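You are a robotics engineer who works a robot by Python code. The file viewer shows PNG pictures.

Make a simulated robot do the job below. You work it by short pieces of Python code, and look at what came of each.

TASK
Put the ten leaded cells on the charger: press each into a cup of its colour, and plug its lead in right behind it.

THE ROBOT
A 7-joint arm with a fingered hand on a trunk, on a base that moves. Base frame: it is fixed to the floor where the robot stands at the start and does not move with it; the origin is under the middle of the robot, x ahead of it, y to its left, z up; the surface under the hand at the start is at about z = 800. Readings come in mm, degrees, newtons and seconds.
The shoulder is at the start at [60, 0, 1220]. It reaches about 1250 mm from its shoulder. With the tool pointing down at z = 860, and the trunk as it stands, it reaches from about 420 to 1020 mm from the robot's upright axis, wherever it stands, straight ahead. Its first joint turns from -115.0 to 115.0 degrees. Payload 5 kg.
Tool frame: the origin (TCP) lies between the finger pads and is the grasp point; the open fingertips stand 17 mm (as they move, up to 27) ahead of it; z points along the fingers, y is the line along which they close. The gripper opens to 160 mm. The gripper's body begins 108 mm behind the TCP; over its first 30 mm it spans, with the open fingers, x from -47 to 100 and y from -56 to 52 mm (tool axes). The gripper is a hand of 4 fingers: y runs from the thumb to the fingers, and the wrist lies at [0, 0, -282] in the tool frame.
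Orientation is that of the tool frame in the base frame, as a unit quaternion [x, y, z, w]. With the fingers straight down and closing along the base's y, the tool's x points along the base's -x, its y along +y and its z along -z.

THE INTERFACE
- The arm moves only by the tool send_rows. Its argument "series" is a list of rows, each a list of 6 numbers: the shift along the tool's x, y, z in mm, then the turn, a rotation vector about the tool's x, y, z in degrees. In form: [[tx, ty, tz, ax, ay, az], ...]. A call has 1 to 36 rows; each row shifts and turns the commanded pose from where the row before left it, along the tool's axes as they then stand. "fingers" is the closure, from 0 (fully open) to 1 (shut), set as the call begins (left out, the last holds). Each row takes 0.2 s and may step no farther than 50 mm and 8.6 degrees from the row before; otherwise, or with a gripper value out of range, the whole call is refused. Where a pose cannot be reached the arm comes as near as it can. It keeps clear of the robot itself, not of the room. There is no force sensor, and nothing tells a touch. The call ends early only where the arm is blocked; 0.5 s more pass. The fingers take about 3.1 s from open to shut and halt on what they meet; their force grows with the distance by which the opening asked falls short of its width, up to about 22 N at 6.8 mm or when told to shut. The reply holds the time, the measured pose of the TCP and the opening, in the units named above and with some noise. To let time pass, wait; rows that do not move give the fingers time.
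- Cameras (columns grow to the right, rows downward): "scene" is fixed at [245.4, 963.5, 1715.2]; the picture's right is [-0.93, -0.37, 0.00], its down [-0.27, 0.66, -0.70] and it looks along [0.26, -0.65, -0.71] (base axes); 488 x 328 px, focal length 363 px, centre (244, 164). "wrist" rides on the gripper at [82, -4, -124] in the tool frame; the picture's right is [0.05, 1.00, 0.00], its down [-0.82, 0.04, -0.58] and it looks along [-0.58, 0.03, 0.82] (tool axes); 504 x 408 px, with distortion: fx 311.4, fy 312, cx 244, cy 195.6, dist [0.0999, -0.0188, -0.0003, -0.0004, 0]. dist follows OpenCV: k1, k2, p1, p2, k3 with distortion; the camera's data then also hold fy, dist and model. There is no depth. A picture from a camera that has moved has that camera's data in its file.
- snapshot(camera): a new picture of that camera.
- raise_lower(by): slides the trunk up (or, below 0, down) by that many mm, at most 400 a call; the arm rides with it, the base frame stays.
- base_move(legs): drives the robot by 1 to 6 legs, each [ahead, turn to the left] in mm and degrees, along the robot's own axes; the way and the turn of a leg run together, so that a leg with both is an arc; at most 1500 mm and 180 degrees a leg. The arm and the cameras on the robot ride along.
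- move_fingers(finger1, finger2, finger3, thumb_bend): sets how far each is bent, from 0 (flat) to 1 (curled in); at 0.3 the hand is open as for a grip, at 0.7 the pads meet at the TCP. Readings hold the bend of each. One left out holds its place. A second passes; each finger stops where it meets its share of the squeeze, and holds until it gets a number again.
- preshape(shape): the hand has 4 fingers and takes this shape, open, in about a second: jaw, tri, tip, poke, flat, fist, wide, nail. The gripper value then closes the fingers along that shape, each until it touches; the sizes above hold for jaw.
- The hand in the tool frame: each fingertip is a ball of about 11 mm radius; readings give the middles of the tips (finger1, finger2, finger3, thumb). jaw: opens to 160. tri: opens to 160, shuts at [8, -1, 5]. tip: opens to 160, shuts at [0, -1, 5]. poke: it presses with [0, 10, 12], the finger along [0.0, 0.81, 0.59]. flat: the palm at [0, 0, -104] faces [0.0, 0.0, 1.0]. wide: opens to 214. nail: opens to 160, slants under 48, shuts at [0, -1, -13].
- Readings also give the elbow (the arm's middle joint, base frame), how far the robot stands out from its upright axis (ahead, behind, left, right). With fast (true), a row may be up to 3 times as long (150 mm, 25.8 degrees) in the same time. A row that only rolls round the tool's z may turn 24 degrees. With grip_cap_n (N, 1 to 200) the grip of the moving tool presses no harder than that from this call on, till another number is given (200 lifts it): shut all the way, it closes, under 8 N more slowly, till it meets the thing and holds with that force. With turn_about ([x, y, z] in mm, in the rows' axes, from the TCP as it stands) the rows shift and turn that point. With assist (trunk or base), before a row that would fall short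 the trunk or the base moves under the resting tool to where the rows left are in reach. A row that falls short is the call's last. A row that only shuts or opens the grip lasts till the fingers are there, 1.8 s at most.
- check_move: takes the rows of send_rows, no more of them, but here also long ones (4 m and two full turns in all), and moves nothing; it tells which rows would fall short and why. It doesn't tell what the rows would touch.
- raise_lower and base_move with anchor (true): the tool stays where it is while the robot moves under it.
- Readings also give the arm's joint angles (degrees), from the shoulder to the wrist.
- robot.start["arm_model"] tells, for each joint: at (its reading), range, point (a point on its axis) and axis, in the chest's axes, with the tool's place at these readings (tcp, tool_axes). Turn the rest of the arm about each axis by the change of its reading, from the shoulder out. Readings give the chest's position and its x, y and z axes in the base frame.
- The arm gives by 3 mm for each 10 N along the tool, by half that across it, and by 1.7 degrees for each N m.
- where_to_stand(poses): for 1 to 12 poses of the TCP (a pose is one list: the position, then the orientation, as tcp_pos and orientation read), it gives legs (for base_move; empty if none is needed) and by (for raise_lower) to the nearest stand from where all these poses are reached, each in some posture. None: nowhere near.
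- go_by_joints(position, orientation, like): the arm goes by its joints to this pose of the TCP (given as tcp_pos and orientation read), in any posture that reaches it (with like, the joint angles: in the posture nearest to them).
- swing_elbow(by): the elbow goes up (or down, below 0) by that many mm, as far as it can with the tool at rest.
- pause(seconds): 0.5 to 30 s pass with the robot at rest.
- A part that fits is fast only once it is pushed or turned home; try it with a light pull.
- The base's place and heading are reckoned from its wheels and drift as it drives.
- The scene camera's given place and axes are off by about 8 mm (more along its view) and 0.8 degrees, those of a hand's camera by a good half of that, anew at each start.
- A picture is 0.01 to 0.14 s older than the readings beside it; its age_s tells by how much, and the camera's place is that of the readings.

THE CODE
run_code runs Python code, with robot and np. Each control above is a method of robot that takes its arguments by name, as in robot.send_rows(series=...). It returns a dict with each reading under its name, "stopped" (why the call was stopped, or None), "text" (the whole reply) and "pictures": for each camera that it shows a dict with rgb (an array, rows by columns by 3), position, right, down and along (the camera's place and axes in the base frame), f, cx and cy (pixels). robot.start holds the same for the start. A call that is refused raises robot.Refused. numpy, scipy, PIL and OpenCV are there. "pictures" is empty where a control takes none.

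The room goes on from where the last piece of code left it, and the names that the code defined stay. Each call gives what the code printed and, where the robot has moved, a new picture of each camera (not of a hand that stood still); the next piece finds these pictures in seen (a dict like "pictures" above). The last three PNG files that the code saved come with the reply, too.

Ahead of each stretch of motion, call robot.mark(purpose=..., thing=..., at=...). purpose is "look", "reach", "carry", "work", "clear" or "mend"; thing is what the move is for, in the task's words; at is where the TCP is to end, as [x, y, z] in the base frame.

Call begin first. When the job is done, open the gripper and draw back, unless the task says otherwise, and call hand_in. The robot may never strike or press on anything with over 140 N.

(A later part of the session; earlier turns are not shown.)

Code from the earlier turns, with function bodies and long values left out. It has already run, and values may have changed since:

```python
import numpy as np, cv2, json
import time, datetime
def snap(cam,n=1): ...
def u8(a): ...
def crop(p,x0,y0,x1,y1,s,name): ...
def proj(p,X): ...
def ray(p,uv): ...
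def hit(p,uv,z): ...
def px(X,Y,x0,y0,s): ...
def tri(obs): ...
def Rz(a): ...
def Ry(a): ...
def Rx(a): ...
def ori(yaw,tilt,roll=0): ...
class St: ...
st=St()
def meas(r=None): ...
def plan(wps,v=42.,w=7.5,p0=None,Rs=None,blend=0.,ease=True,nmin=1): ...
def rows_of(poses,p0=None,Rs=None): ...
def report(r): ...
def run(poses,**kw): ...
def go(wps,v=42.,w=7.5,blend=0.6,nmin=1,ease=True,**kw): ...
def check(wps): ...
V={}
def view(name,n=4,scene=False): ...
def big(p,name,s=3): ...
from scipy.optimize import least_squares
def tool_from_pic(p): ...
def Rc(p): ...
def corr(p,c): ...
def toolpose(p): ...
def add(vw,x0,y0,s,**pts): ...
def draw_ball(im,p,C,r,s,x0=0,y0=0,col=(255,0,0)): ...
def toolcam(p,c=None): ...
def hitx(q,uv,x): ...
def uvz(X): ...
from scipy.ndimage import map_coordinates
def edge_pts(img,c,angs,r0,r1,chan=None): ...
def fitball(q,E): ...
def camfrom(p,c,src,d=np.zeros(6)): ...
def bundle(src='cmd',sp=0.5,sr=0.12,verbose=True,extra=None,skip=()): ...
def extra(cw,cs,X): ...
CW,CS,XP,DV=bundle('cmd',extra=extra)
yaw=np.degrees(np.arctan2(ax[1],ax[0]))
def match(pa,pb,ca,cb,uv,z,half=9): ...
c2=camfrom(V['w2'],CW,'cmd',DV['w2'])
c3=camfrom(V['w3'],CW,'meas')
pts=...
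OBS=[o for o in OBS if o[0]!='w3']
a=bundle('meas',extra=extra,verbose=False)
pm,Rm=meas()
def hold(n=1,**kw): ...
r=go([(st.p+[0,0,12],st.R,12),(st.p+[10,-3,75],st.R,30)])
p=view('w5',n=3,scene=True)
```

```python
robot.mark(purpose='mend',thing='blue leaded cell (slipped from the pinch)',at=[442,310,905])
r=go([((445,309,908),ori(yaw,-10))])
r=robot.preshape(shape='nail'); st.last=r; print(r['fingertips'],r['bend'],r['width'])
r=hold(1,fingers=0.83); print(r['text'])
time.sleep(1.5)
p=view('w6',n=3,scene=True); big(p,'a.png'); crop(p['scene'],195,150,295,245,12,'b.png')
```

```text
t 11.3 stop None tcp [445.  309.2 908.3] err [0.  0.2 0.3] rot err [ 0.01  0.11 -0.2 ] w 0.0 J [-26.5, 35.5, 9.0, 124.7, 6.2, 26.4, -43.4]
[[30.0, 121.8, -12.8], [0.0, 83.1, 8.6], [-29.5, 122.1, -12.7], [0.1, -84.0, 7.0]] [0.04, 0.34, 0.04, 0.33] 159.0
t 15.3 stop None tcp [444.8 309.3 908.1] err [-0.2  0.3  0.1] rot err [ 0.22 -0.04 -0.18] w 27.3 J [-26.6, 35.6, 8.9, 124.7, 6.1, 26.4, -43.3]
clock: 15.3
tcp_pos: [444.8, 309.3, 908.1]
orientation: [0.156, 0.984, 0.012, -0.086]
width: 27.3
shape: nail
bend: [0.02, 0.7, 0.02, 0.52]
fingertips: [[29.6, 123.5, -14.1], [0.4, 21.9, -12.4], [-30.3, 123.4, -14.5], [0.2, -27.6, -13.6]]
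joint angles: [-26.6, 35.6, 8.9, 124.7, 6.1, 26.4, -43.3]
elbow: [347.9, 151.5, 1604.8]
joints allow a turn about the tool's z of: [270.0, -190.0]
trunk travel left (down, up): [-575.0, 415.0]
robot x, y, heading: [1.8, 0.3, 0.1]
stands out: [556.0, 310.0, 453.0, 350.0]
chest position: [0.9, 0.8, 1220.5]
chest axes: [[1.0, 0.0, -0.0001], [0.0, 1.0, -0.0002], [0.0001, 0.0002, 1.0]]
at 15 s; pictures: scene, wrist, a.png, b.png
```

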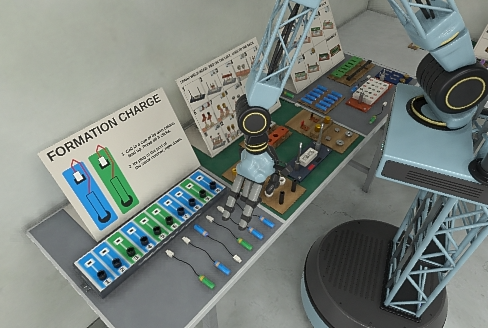

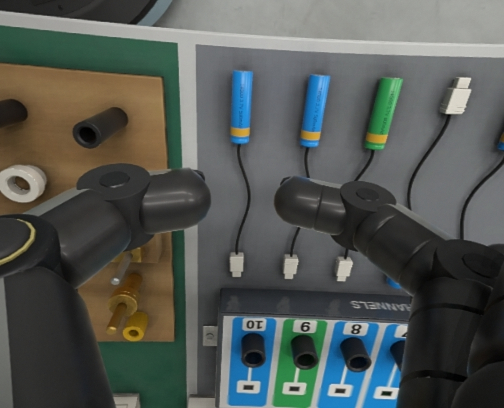

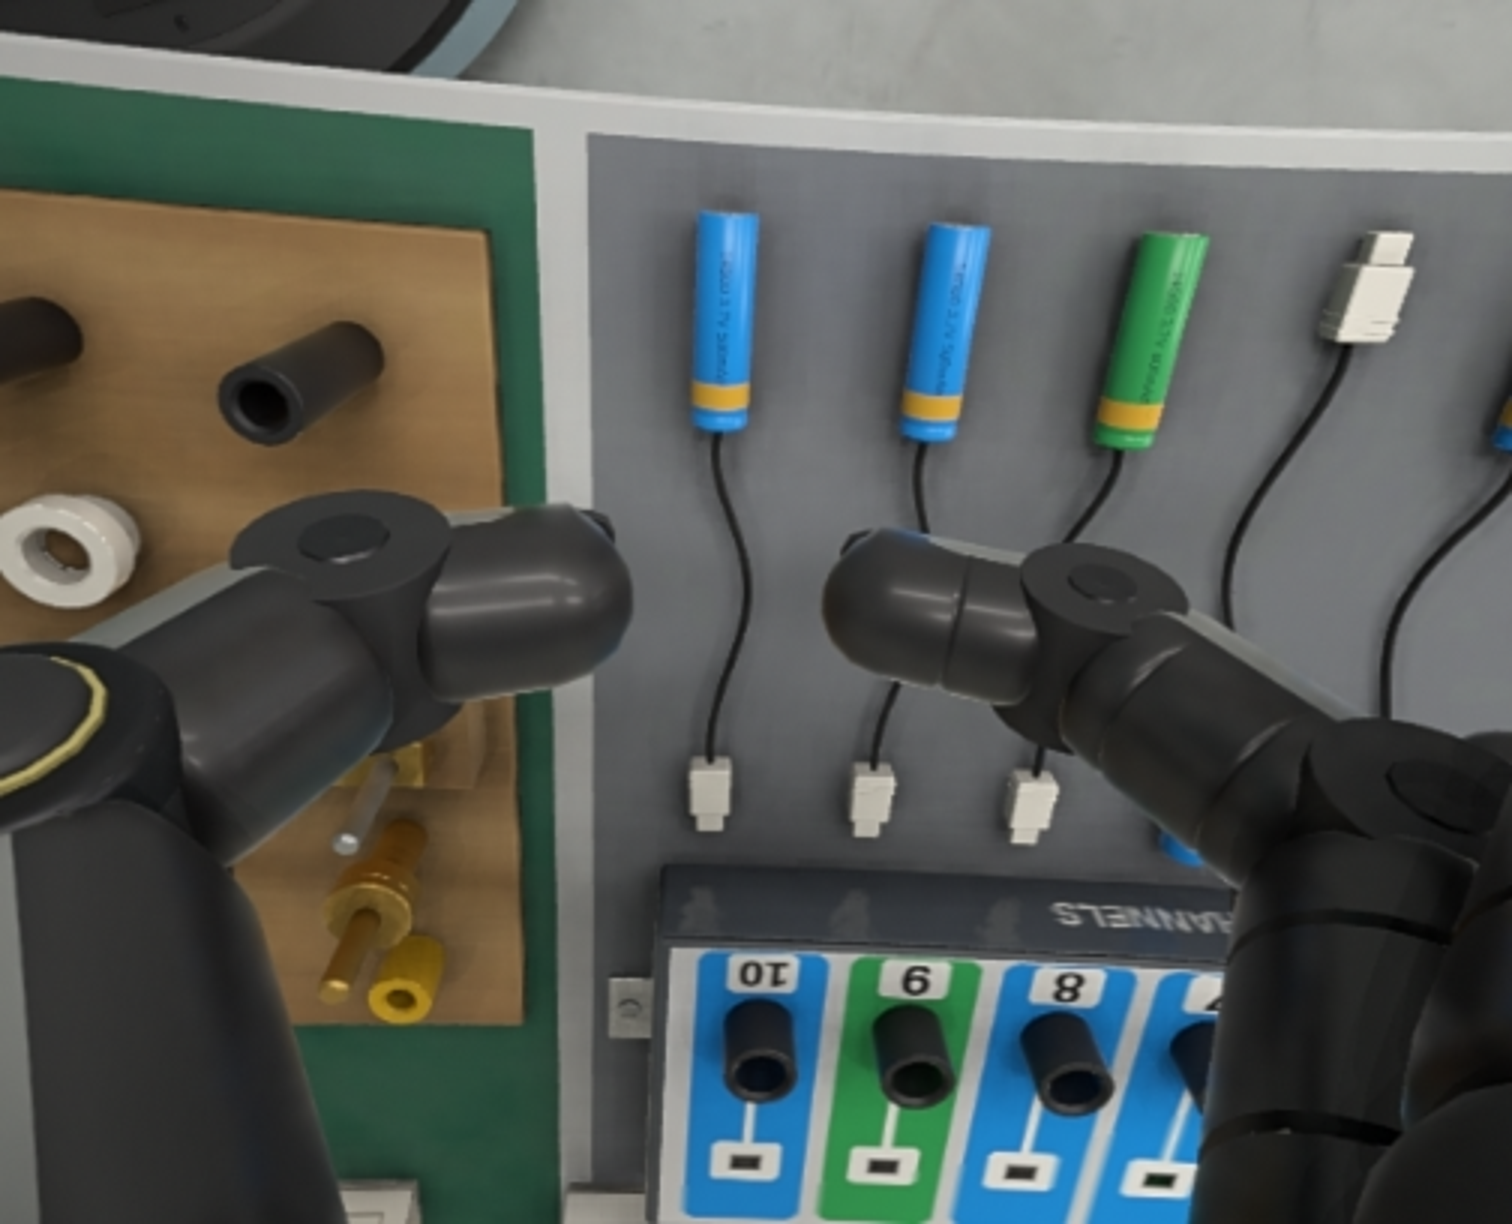

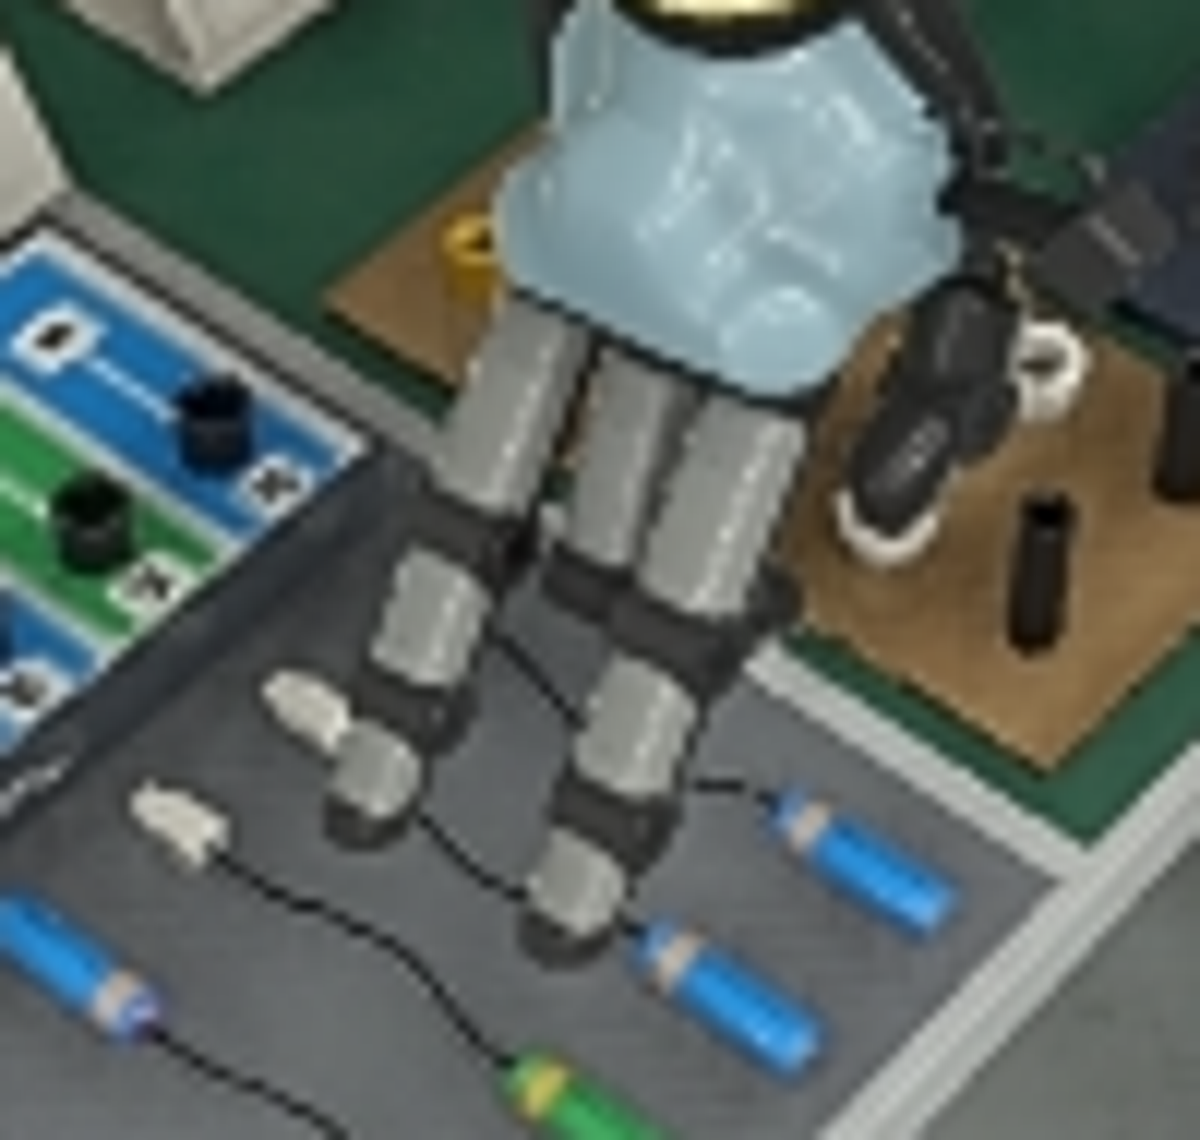

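```python
p=view('w6',n=10); 
a=np.clip((p['rgb']/255)**0.6*255*1.15,0,255); crop(a,165,150,335,245,9,'a.png')
a=np.clip((V['w3']['rgb']/255)**0.6*255*1.15,0,255); crop(a,165,135,335,230,9,'b.png')
q=toolcam(p)
print('f dist',hitx(q,px(1102,582,0,0,3),13),'t dist',hitx(q,px(344,538,0,0,3),15),'f mid',hitx(q,px(1450,795,0,0,3),14))
for x in (0,3,5,7): print(x,hitx(q,px(845,540,0,0,3),x),hitx(q,px(608,516,0,0,3),x))
```

```text
f dist [ 13.    45.77 -23.32] t dist [ 15.   -51.61 -23.73] f mid [ 14.    66.58 -59.26]
0 [ 0.   16.68  5.29] [  0.   -22.61   9.52]
3 [ 3.   15.81  0.47] [  3.   -22.02   4.55]
5 [ 5.   15.22 -2.74] [  5.   -21.64   1.23]
7 [ 7.   14.64 -5.95] [  7.   -21.25  -2.08]
at 15 s; pictures: a.png, b.png
```

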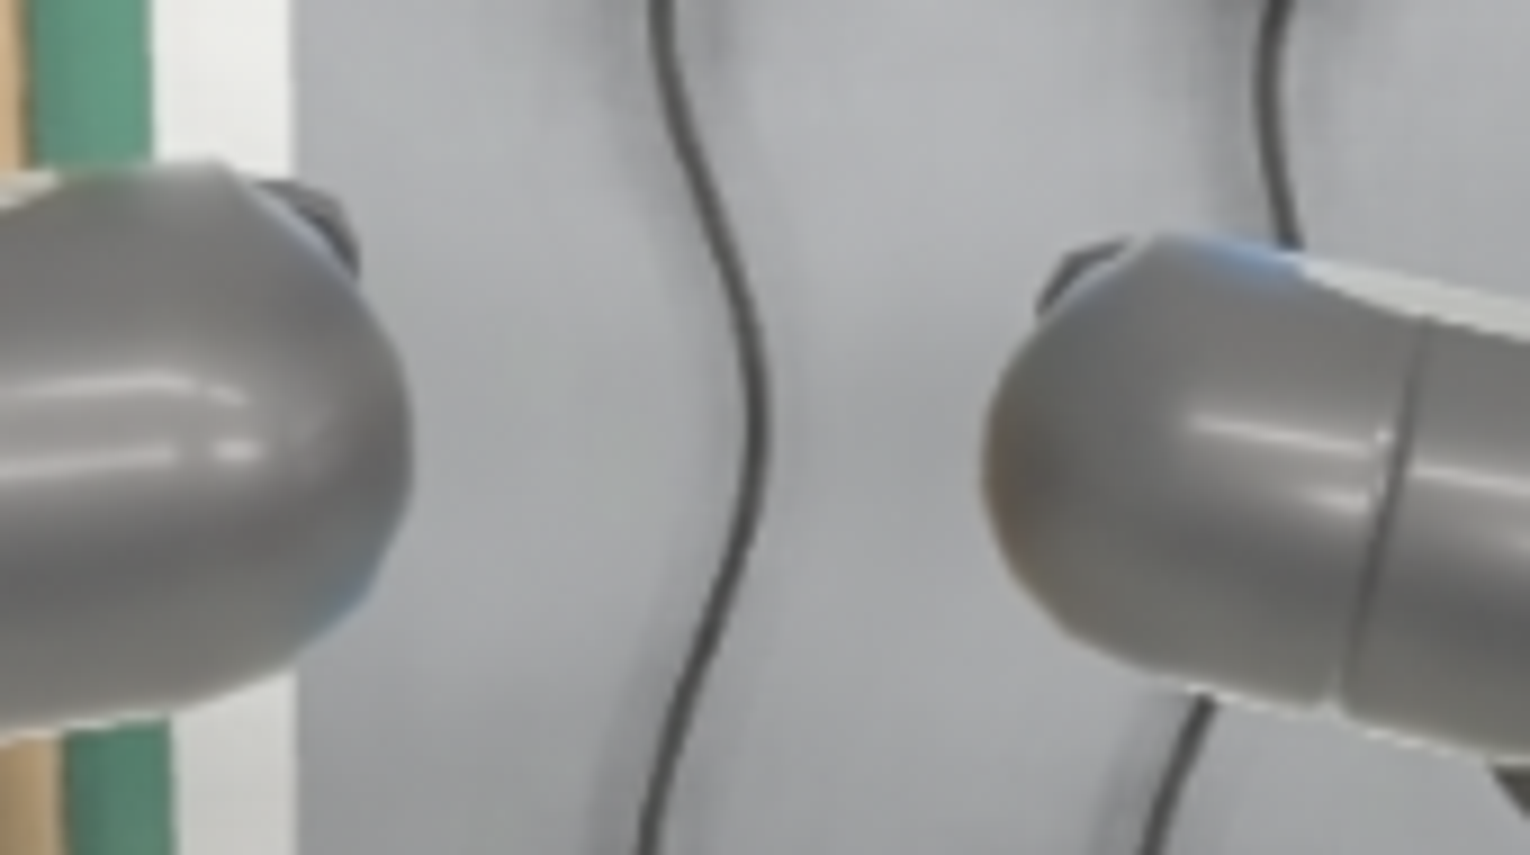

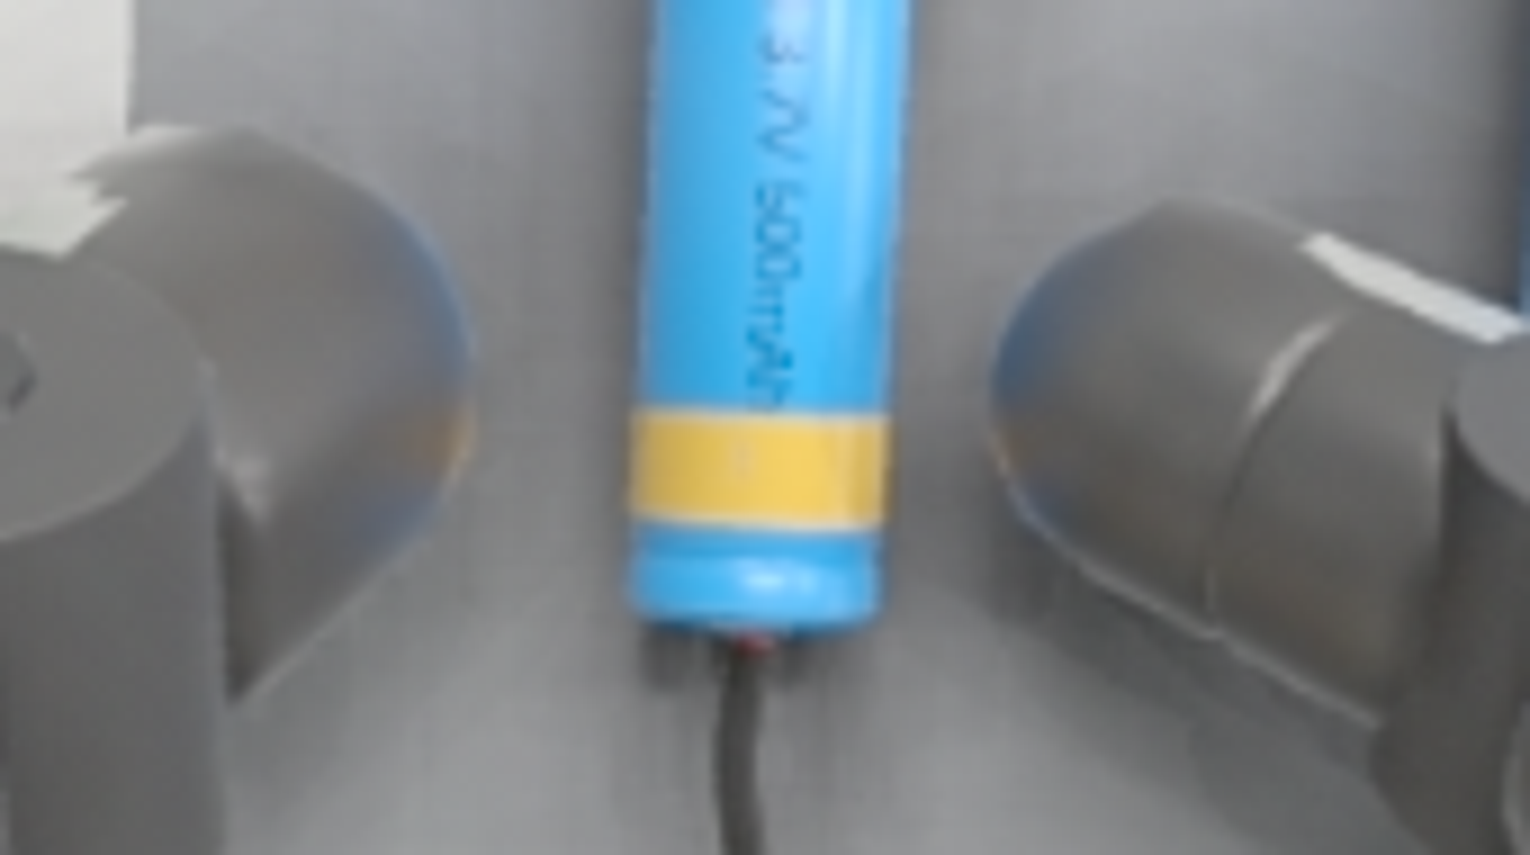

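```python
q=toolcam(V['w5'])
print('w5 mid centre',hitx(q,px(255,680,0,0,3),18),'edge',hitx(q,px(93,730,0,0,3),14),'ring l',hitx(q,px(143,690,0,0,3),18),'ring r',hitx(q,px(367,660,0,0,3),18))
print('w5 t dist',hitx(q,px(573,533,0,0,3),15),hitx(q,px(474,545,0,0,3),15),hitx(q,px(668,530,0,0,3),15))
print('w5 f dist',hitx(q,px(934,537,0,0,3),13),hitx(q,px(859,535,0,0,3),13),hitx(q,px(1009,550,0,0,3),13))
q=toolcam(V['w6']); print('w6 ring r',hitx(q,px(105,695,0,0,3),18))
add('w5',0,0,3,tube=(231,464),mat1=(585,277),mat2=(535,272)); add('w6',0,0,3,tube=(262,404),mat1=(587,133),mat2=(533,129),port10=(745,1162),port9=(883,1166),port8=(1020,1172),port7=(1160,1180),cup10=(761,1079),cup9=(919,1085),cup8=(1078,1092),cF=(671,947),noseB=(866,837),noseC=(1024,843),screw=(629,1010))
for src in ('pic','cmd'): a=bundle(src,extra=extra,verbose=False); print(a[2]['port10'],a[2]['mat1'],a[2]['tube'],{k:v for k,v in a[3].items()})
CW,CS,XP,DV=bundle('meas',extra=extra)
```

```text
w5 mid centre [ 18.   -49.41 -54.1 ] edge [ 14.   -63.38 -57.25] ring l [ 18.   -58.55 -55.93] ring r [ 18.  -40.1 -50.6]
w5 t dist [ 15.   -23.78 -20.05] [ 15.   -35.67 -23.98] [ 15.   -11.43 -18.23]
w5 f dist [ 13.    25.55 -13.8 ] [ 13.    15.01 -14.11] [ 13.    35.37 -16.4 ]
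w6 ring r [ 18.   -61.4  -56.74]
pic cost 27.499213416051816 cw [ 0.72  0.58  3.57 -0.27  0.48  0.15] [0.71 0.53 1.48 0.16 0.18 0.15] cs [-0.42 -2.    2.46  0.84  0.15 -0.15]
[690.93 247.86 833.12] [382.63 292.5  798.64] [413.46 222.25 854.26] {'w0': array([ 0.15, -0.17,  0.16,  0.03, -0.04,  0.  ]), 'w1': array([-0.04, -0.07, -0.38,  0.02, -0.01, -0.07]), 'w2': array([ 0.63, -0.44,  0.01, -0.03, -0.06, -0.01]), 'w3': array([-0.42,  0.19,  0.13,  0.08,  0.03,  0.  ]), 'w5': array([-0.44,  0.21,  0.32, -0.06,  0.02,  0.06]), 'w6': array([ 0.15,  0.27, -0.26, -0.07,  0.05, -0.  ])}
cmd cost 43.45229365715805 cw [-0.09  1.07  1.54 -0.12  0.65  0.09] [0.73 0.54 1.47 0.16 0.19 0.16] cs [ 1.   -2.84 -3.31  0.84  0.18 -0.24]
[689.02 248.17 834.72] [379.46 292.33 799.83] [410.76 221.49 855.79] {'w0': array([ 0.22, -0.25,  0.2 ,  0.05, -0.07, -0.  ]), 'w1': array([-0.12, -0.25, -0.64, -0.03, -0.01,  0.15]), 'w2': array([ 1.06,  0.5 , -0.71, -0.1 , -0.08, -0.09]), 'w3': array([-0.18, -1.08,  1.53,  0.15,  0.07,  0.01]), 'w5': array([-0.54,  0.51,  0.13, -0.09,  0.01,  0.07]), 'w6': array([-0.17,  0.34, -0.06,  0.01,  0.08, -0.17])}
meas cost 28.99537011326614 cw [-0.2   1.54  1.52  0.04  0.72  0.15] [0.72 0.53 1.43 0.16 0.18 0.15] cs [-0.35 -3.67  1.26  0.82  0.28 -0.32]
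{'w0': array([-0.03, -0.1 ,  0.16,  0.  ,  0.  , -0.01]), 'w1': array([-0.03,  0.1 , -0.14,  0.04, -0.03, -0.11]), 'w2': array([ 0.48, -0.08, -0.81, -0.04, -0.07, -0.  ]), 'w3': array([ 0.05,  0.42,  0.37,  0.07,  0.03, -0.02]), 'w5': array([-0.48,  0.09,  0.42, -0.03,  0.04,  0.04]), 'w6': array([ 0.01, -0.39, -0.13, -0.08,  0.03,  0.08])}
bandA [442.78 309.83 808.04] [0.58 0.64 3.53]
bandC [474.14 404.2  811.94] [0.65 0.91 2.05]
bkA [553.98 273.18 806.97] [0.97 0.76 2.25]
bkB [570.08 320.94 806.31] [1.03 0.77 2.23]
cB [708.58 211.13 835.46] [1.1  1.03 1.89]
cF [591.53 250.34 835.43] [0.8  0.78 1.85]
cup10 [628.29 267.34 853.84] [0.87 0.82 1.79]
cup8 [656.86 354.51 854.16] [1.05 0.9  1.86]
cup9 [642.64 311.   854.17] [1.03 0.84 1.87]
endA [403.78 322.95 814.21] [0.9  0.74 4.17]
endB [419.04 369.51 813.24] [0.61 1.14 3.  ]
endC [434.31 416.07 812.81] [0.61 1.42 2.55]
mat1 [379.4  292.23 802.39] [0.68 0.67 1.79]
mat2 [375.78 280.79 803.25] [0.7  0.7  1.81]
noseA [575.85 266.17 807.76] [0.79 0.78 1.84]
noseB [591.04 313.4  808.25] [0.83 0.78 1.85]
noseC [607.36 361.12 807.48] [0.95 0.83 1.93]
port10 [687.6  247.67 835.36] [1.   0.96 1.89]
port7 [730.73 378.79 835.4 ] [1.08 1.1  1.89]
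port8 [716.41 334.84 835.36] [1.05 1.03 1.89]
port9 [702.04 291.23 835.31] [1.01 0.99 1.89]
screw [644.15 218.06 805.35] [0.98 0.92 1.98]
shA [568.74 268.41 809.09] [1.02 0.78 2.21]
shB [584.28 315.82 809.53] [1.04 0.78 2.16]
sign [727.98 167.16 804.04] [1.34 1.12 2.32]
trayc [392.03 262.75 803.78] [1.   1.06 3.66]
tube [410.45 222.02 857.69] [0.67 0.86 1.68]
[('w0', 'cup10', array([0.25, 0.61])), ('S', 'cB', array([-0.53, -0.1 ])), ('w3', 'bandA', array([ 0.54, -0.12]))]
at 15 s; pictures: none, as the robot has not moved
```

```python
def cam(name): 
    p=V[name] if isinstance(name,str) else name
    return camfrom(p,CW,'meas',DV.get(name,np.zeros(6)) if isinstance(name,str) else np.zeros(6))
c=cam('w6')
a=hit(c,px(729,213,0,0,3),813.5);b=hit(c,px(719,430,0,0,3),813); print(a,b,np.linalg.norm(a-b))
ax=(b-a);ax[2]=0;ax/=np.linalg.norm(ax); yaw=np.degrees(np.arctan2(ax[1],ax[0])); print(yaw)
Rg=ori(yaw,-4); G=b-ax*11; G[2]=800.5
tcpG=G-Rg@np.array([0,-1.8,-1.]); print(tcpG)
robot.mark(purpose='reach',thing='blue leaded cell',at=list(map(float,tcpG)))
r=go([(tcpG+[0,0,22],Rg),(tcpG+[0,0,6],Rg,14)],fingers=0.87); print(r['fingertips'],r['bend'])
p=view('w7',n=3); big(p,'a.png')
```

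```text
[402.78 319.2  813.5 ] [450.3  303.74 813.  ] 49.97245133504214
-18.017793772228465
[440.33 308.88 799.5 ]
t 16.7 stop None tcp [439.1 309.9 805.6] err [-1.23  1.02  0.1 ] rot err [0.08 0.16 0.06] w 20.7 J [-33.8, 46.1, 3.8, 125.3, 3.3, 11.2, -38.6]
[[30.6, 123.2, -14.8], [-0.4, 20.4, -12.1], [-30.2, 123.9, -15.3], [0.4, -22.4, -14.0]] [0.02, 0.71, 0.02, 0.55]
at 17 s; pictures: scene, wrist, a.png
```

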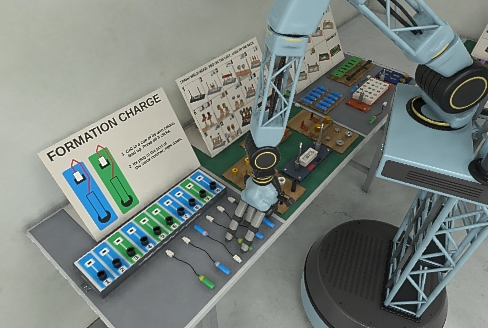

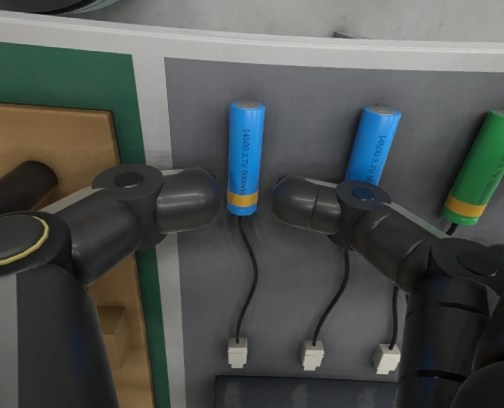

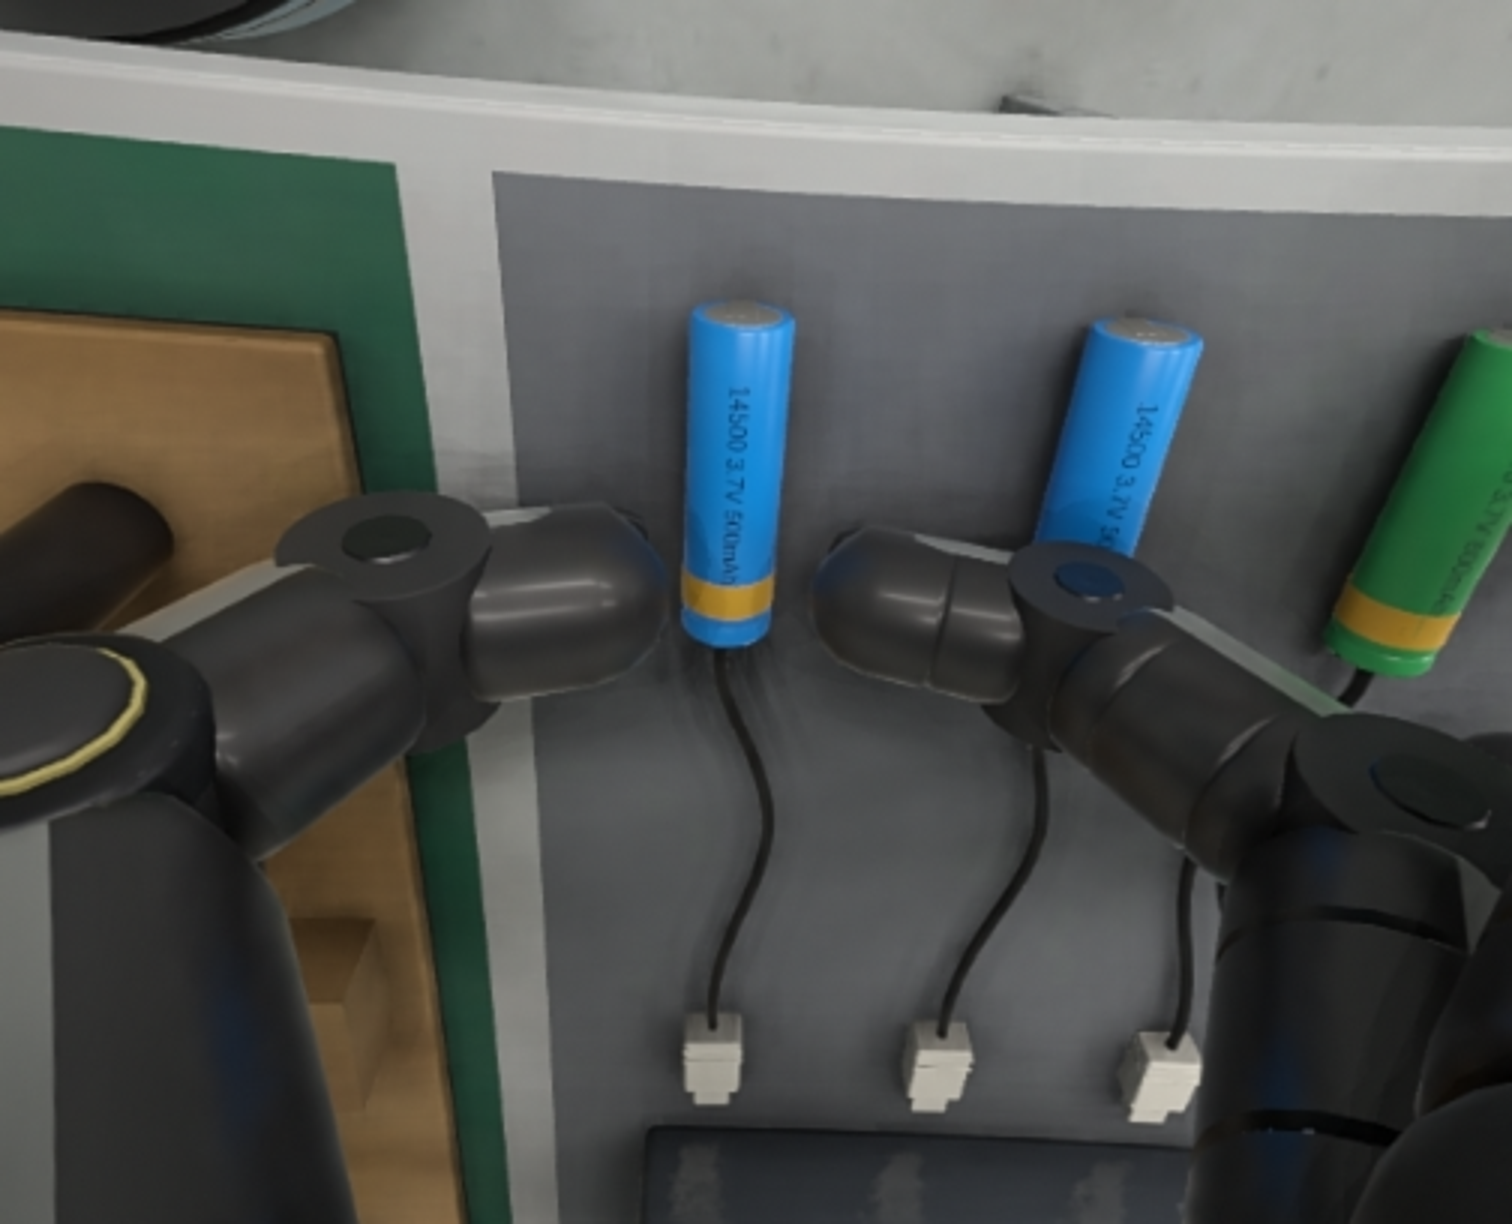

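```python
r=go([(tcpG+Rg@np.array([0,-1.3,0])+[0,0,-0.3],Rg,5)]); print(r['fingertips'])
r=hold(1,fingers=1.0,grip_cap_n=5); print(r['fingertips'],r['bend'])
p=view('w8',n=3); crop(p,150,80,350,260,7,'a.png')
```

```text
t 17.6 stop None tcp [440.2 308.3 802.4] err [0.27 0.66 3.2 ] rot err [-0.88 -0.03  0.03] w 21.8 J [-33.0, 46.4, 4.4, 125.7, 3.2, 9.8, -39.0]
[[30.6, 123.2, -14.8], [-0.4, 20.4, -12.1], [-30.2, 123.9, -15.3], [0.4, -22.4, -14.0]]
t 19.1 stop None tcp [440.3 307.8 801.6] err [0.37 0.16 2.4 ] rot err [-0.3  -0.01  0.16] w 8.6 J [-33.3, 46.6, 4.1, 125.5, 3.2, 10.0, -38.9]
[[30.0, 112.9, -6.2], [0.0, 12.8, -13.0], [-29.6, 117.3, -8.5], [-0.2, -17.5, -15.8]] [0.12, 0.74, 0.08, 0.59]
at 20 s; pictures: scene, wrist, a.png
```

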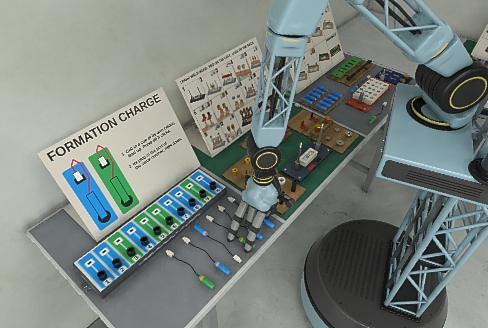

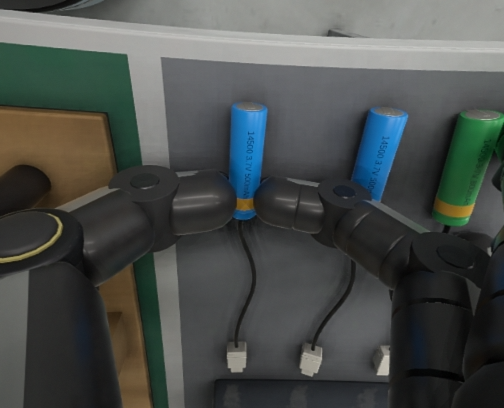

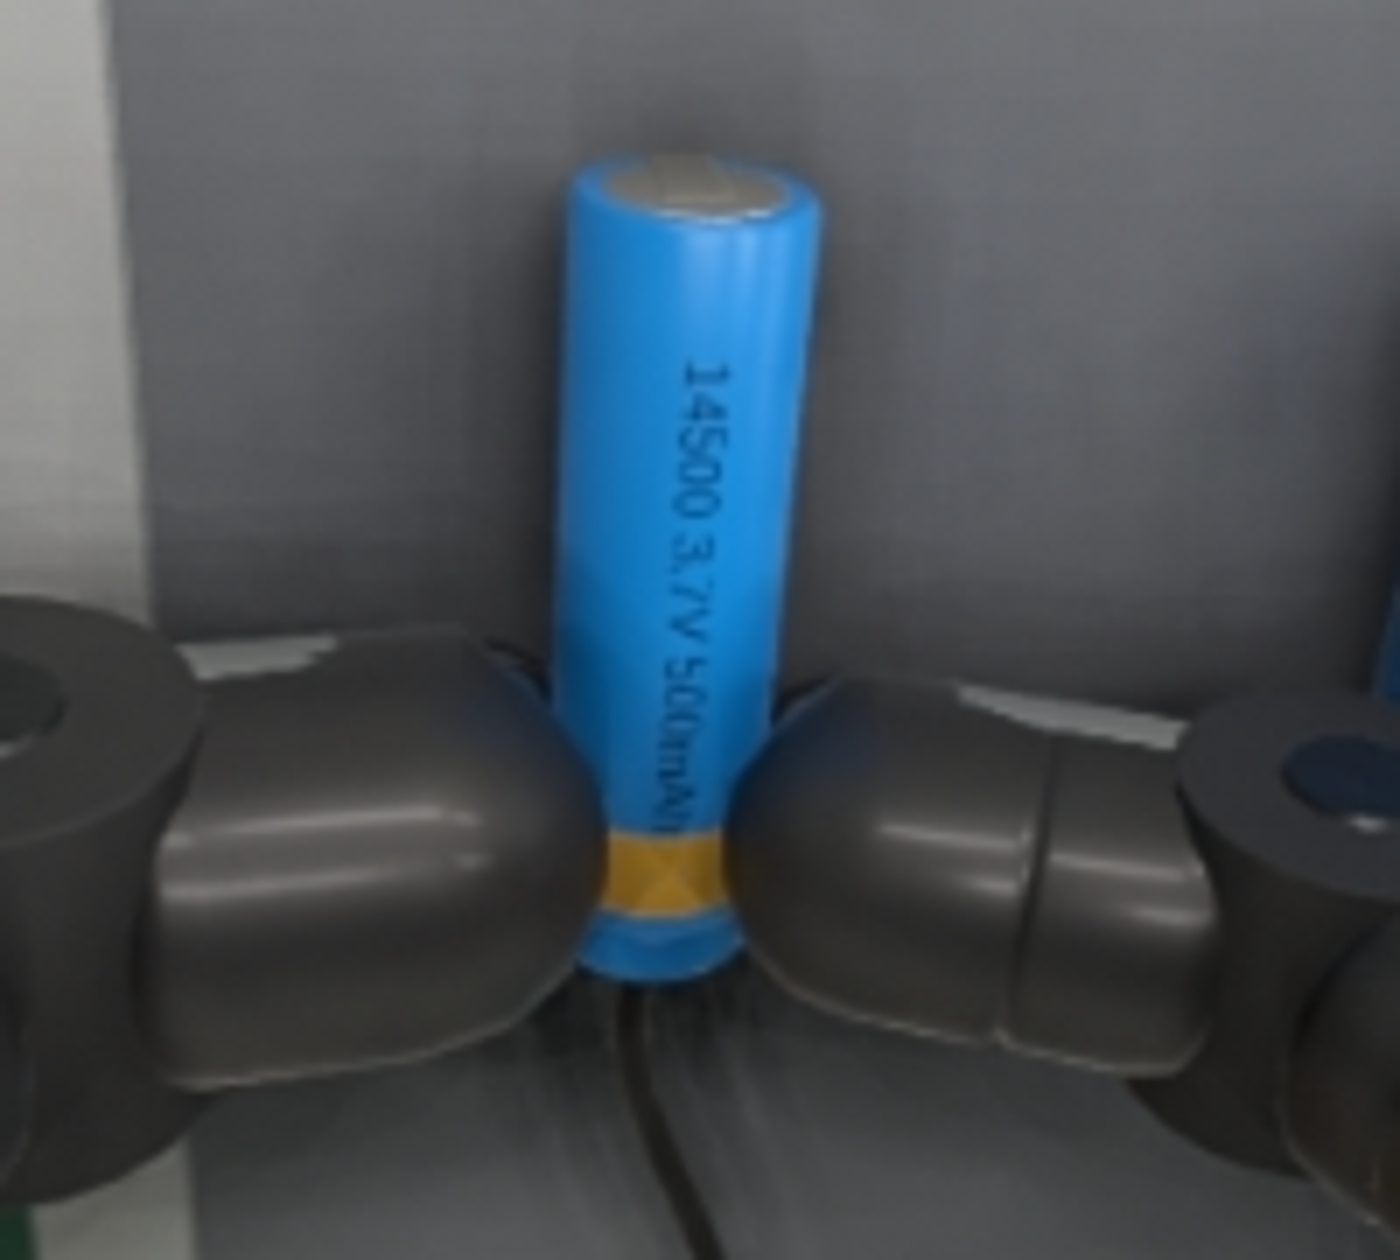

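```python
robot.mark(purpose='carry',thing='blue leaded cell to cup 10',at=[625,269,878])
r=go([(st.p+[0,0,40],st.R,8)]); print(r['fingertips'],r['bend'])
p=view('w9',n=3,scene=True); big(p,'a.png'); crop(p['scene'],195,170,295,255,12,'b.png')
```

```text
t 21.5 stop None tcp [440.2 306.5 839.9] err [ 0.27 -1.14  0.7 ] rot err [-0.07 -0.04  0.06] w 6.6 J [-33.6, 41.9, 3.9, 126.7, 3.0, 13.8, -38.3]
[[30.7, 100.2, 1.9], [0.2, 12.6, -11.9], [-29.8, 99.9, 1.6], [0.1, -16.9, -14.4]] [0.23, 0.73, 0.23, 0.59]
at 22 s; pictures: scene, wrist, a.png, b.png
```

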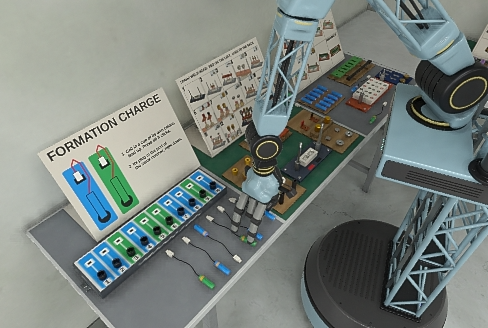

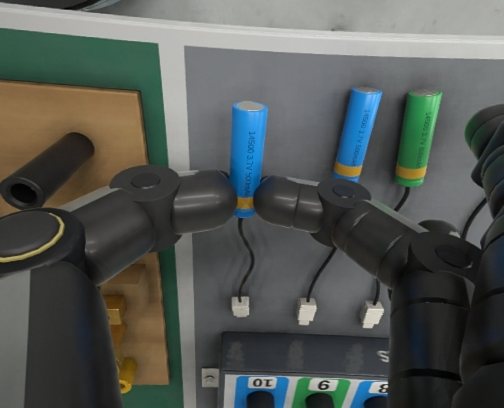

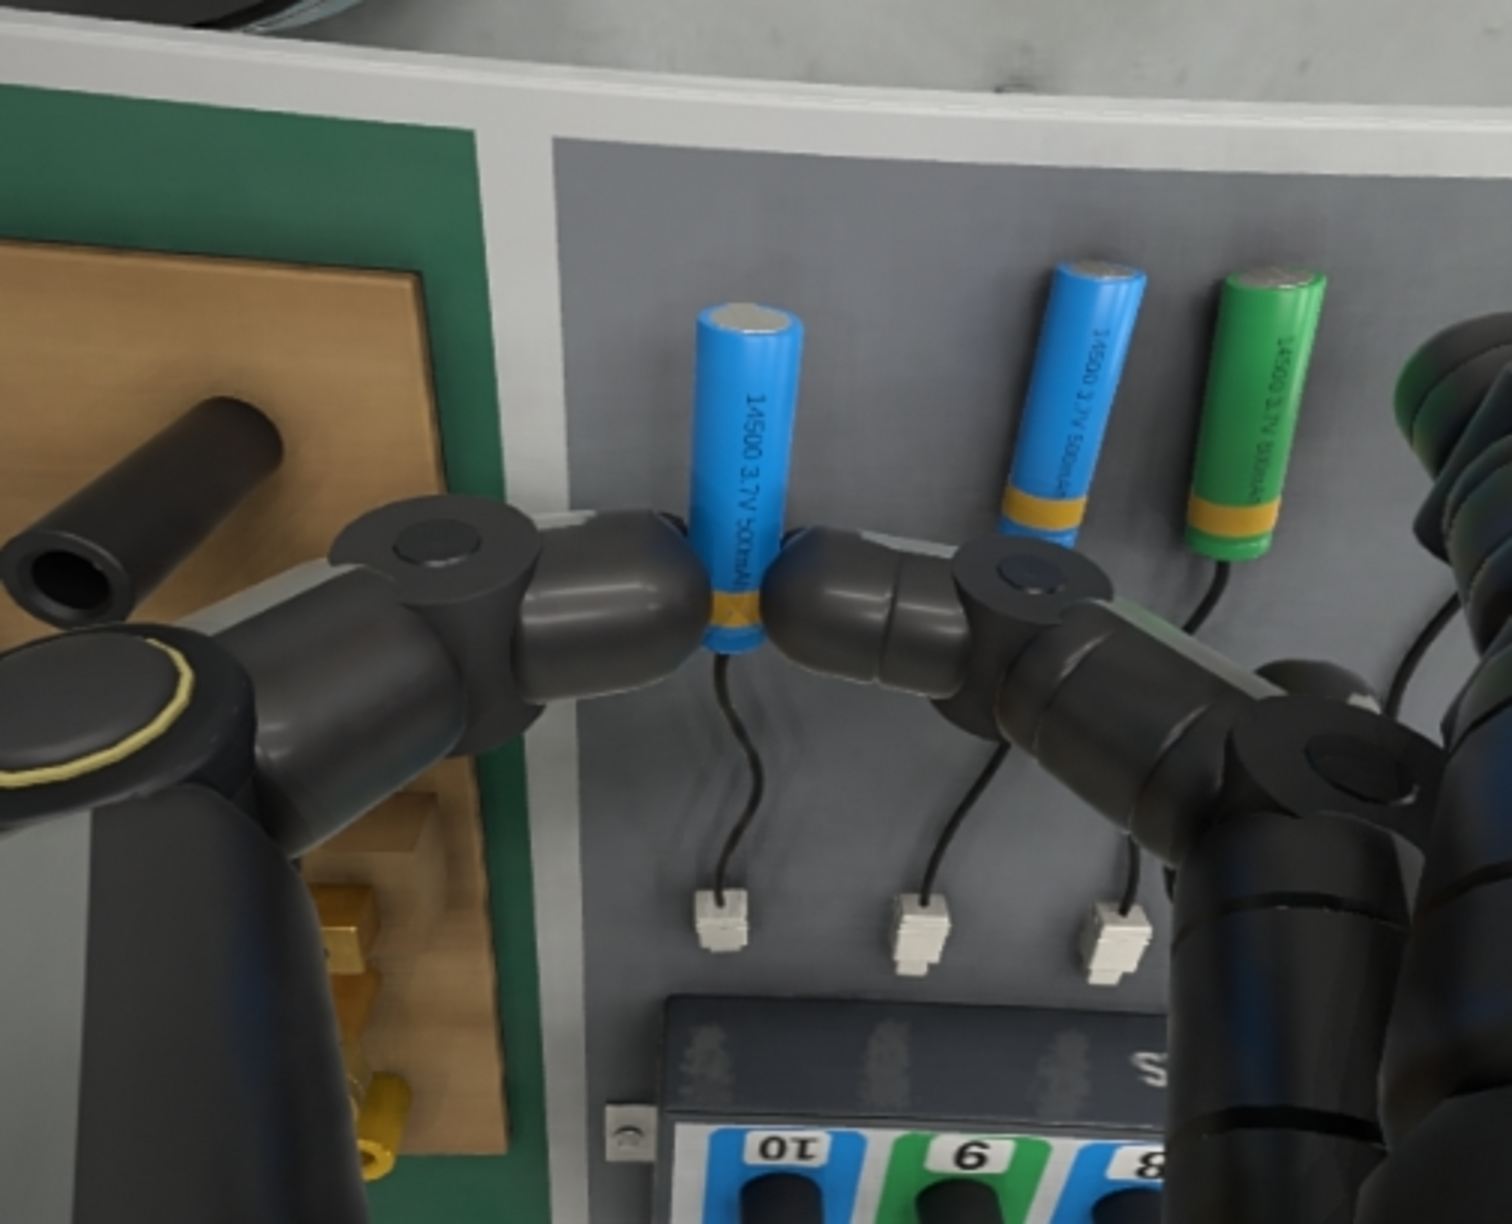

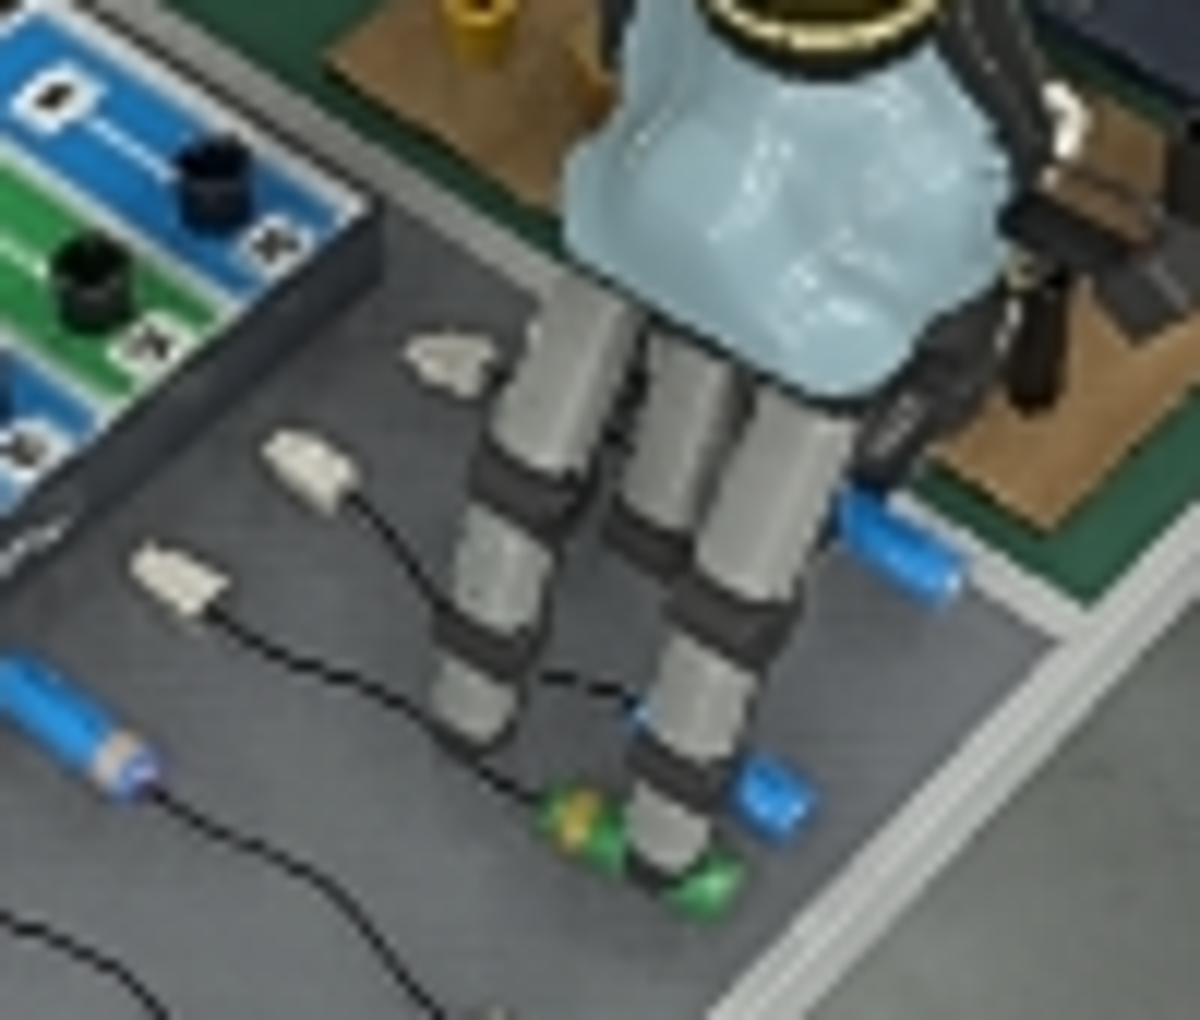

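```python
for p_,R_,r in st.log: print(r['clock'],r['shape'],r['width'],r['bend'],r['fingertips'][0],r['fingertips'][1],r['fingertips'][3])
p=view('w9b',n=3); crop(p,150,80,350,260,7,'a.png'); print(np.abs(p['rgb']-V['w9']['rgb']).mean())
```

```text
2.8 tip 66.8 [0.05, 0.57, 0.05, 0.49] [29.9, 118.9, -10.3] [-0.3, 36.0, 5.5] [-0.1, -53.2, 4.8]
5.4 tip 28.9 [0.02, 0.63, 0.02, 0.63] [29.9, 123.7, -14.4] [-0.1, 24.0, 6.0] [0.1, -25.3, 4.3]
6.7 tip 29.2 [0.02, 0.63, 0.02, 0.63] [29.9, 123.7, -14.4] [-0.1, 24.0, 6.0] [0.1, -25.3, 4.3]
7.8 tip 9.9 [0.02, 0.68, 0.02, 0.67] [29.9, 123.7, -14.4] [-0.9, 13.5, 5.9] [0.6, -19.9, 4.8]
10.1 tip 0.0 [0.18, 0.72, 0.18, 0.71] [30.9, 105.6, -1.0] [-0.1, 5.3, 6.8] [-0.1, -10.9, 3.1]
11.3 tip 0.0 [0.27, 0.72, 0.27, 0.71] [30.5, 94.8, 4.9] [-0.1, 5.3, 6.8] [-0.1, -10.9, 3.1]
15.3 nail 27.3 [0.02, 0.7, 0.02, 0.52] [29.6, 123.5, -14.1] [0.4, 21.9, -12.4] [0.2, -27.6, -13.6]
16.7 nail 20.7 [0.02, 0.71, 0.02, 0.55] [30.6, 123.2, -14.8] [-0.4, 20.4, -12.1] [0.4, -22.4, -14.0]
17.6 nail 21.8 [0.02, 0.71, 0.02, 0.55] [30.6, 123.2, -14.8] [-0.4, 20.4, -12.1] [0.4, -22.4, -14.0]
19.1 nail 8.6 [0.12, 0.74, 0.08, 0.59] [30.0, 112.9, -6.2] [0.0, 12.8, -13.0] [-0.2, -17.5, -15.8]
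21.5 nail 6.6 [0.23, 0.73, 0.23, 0.59] [30.7, 100.2, 1.9] [0.2, 12.6, -11.9] [0.1, -16.9, -14.4]
9.756309
at 22 s; pictures: a.png
```

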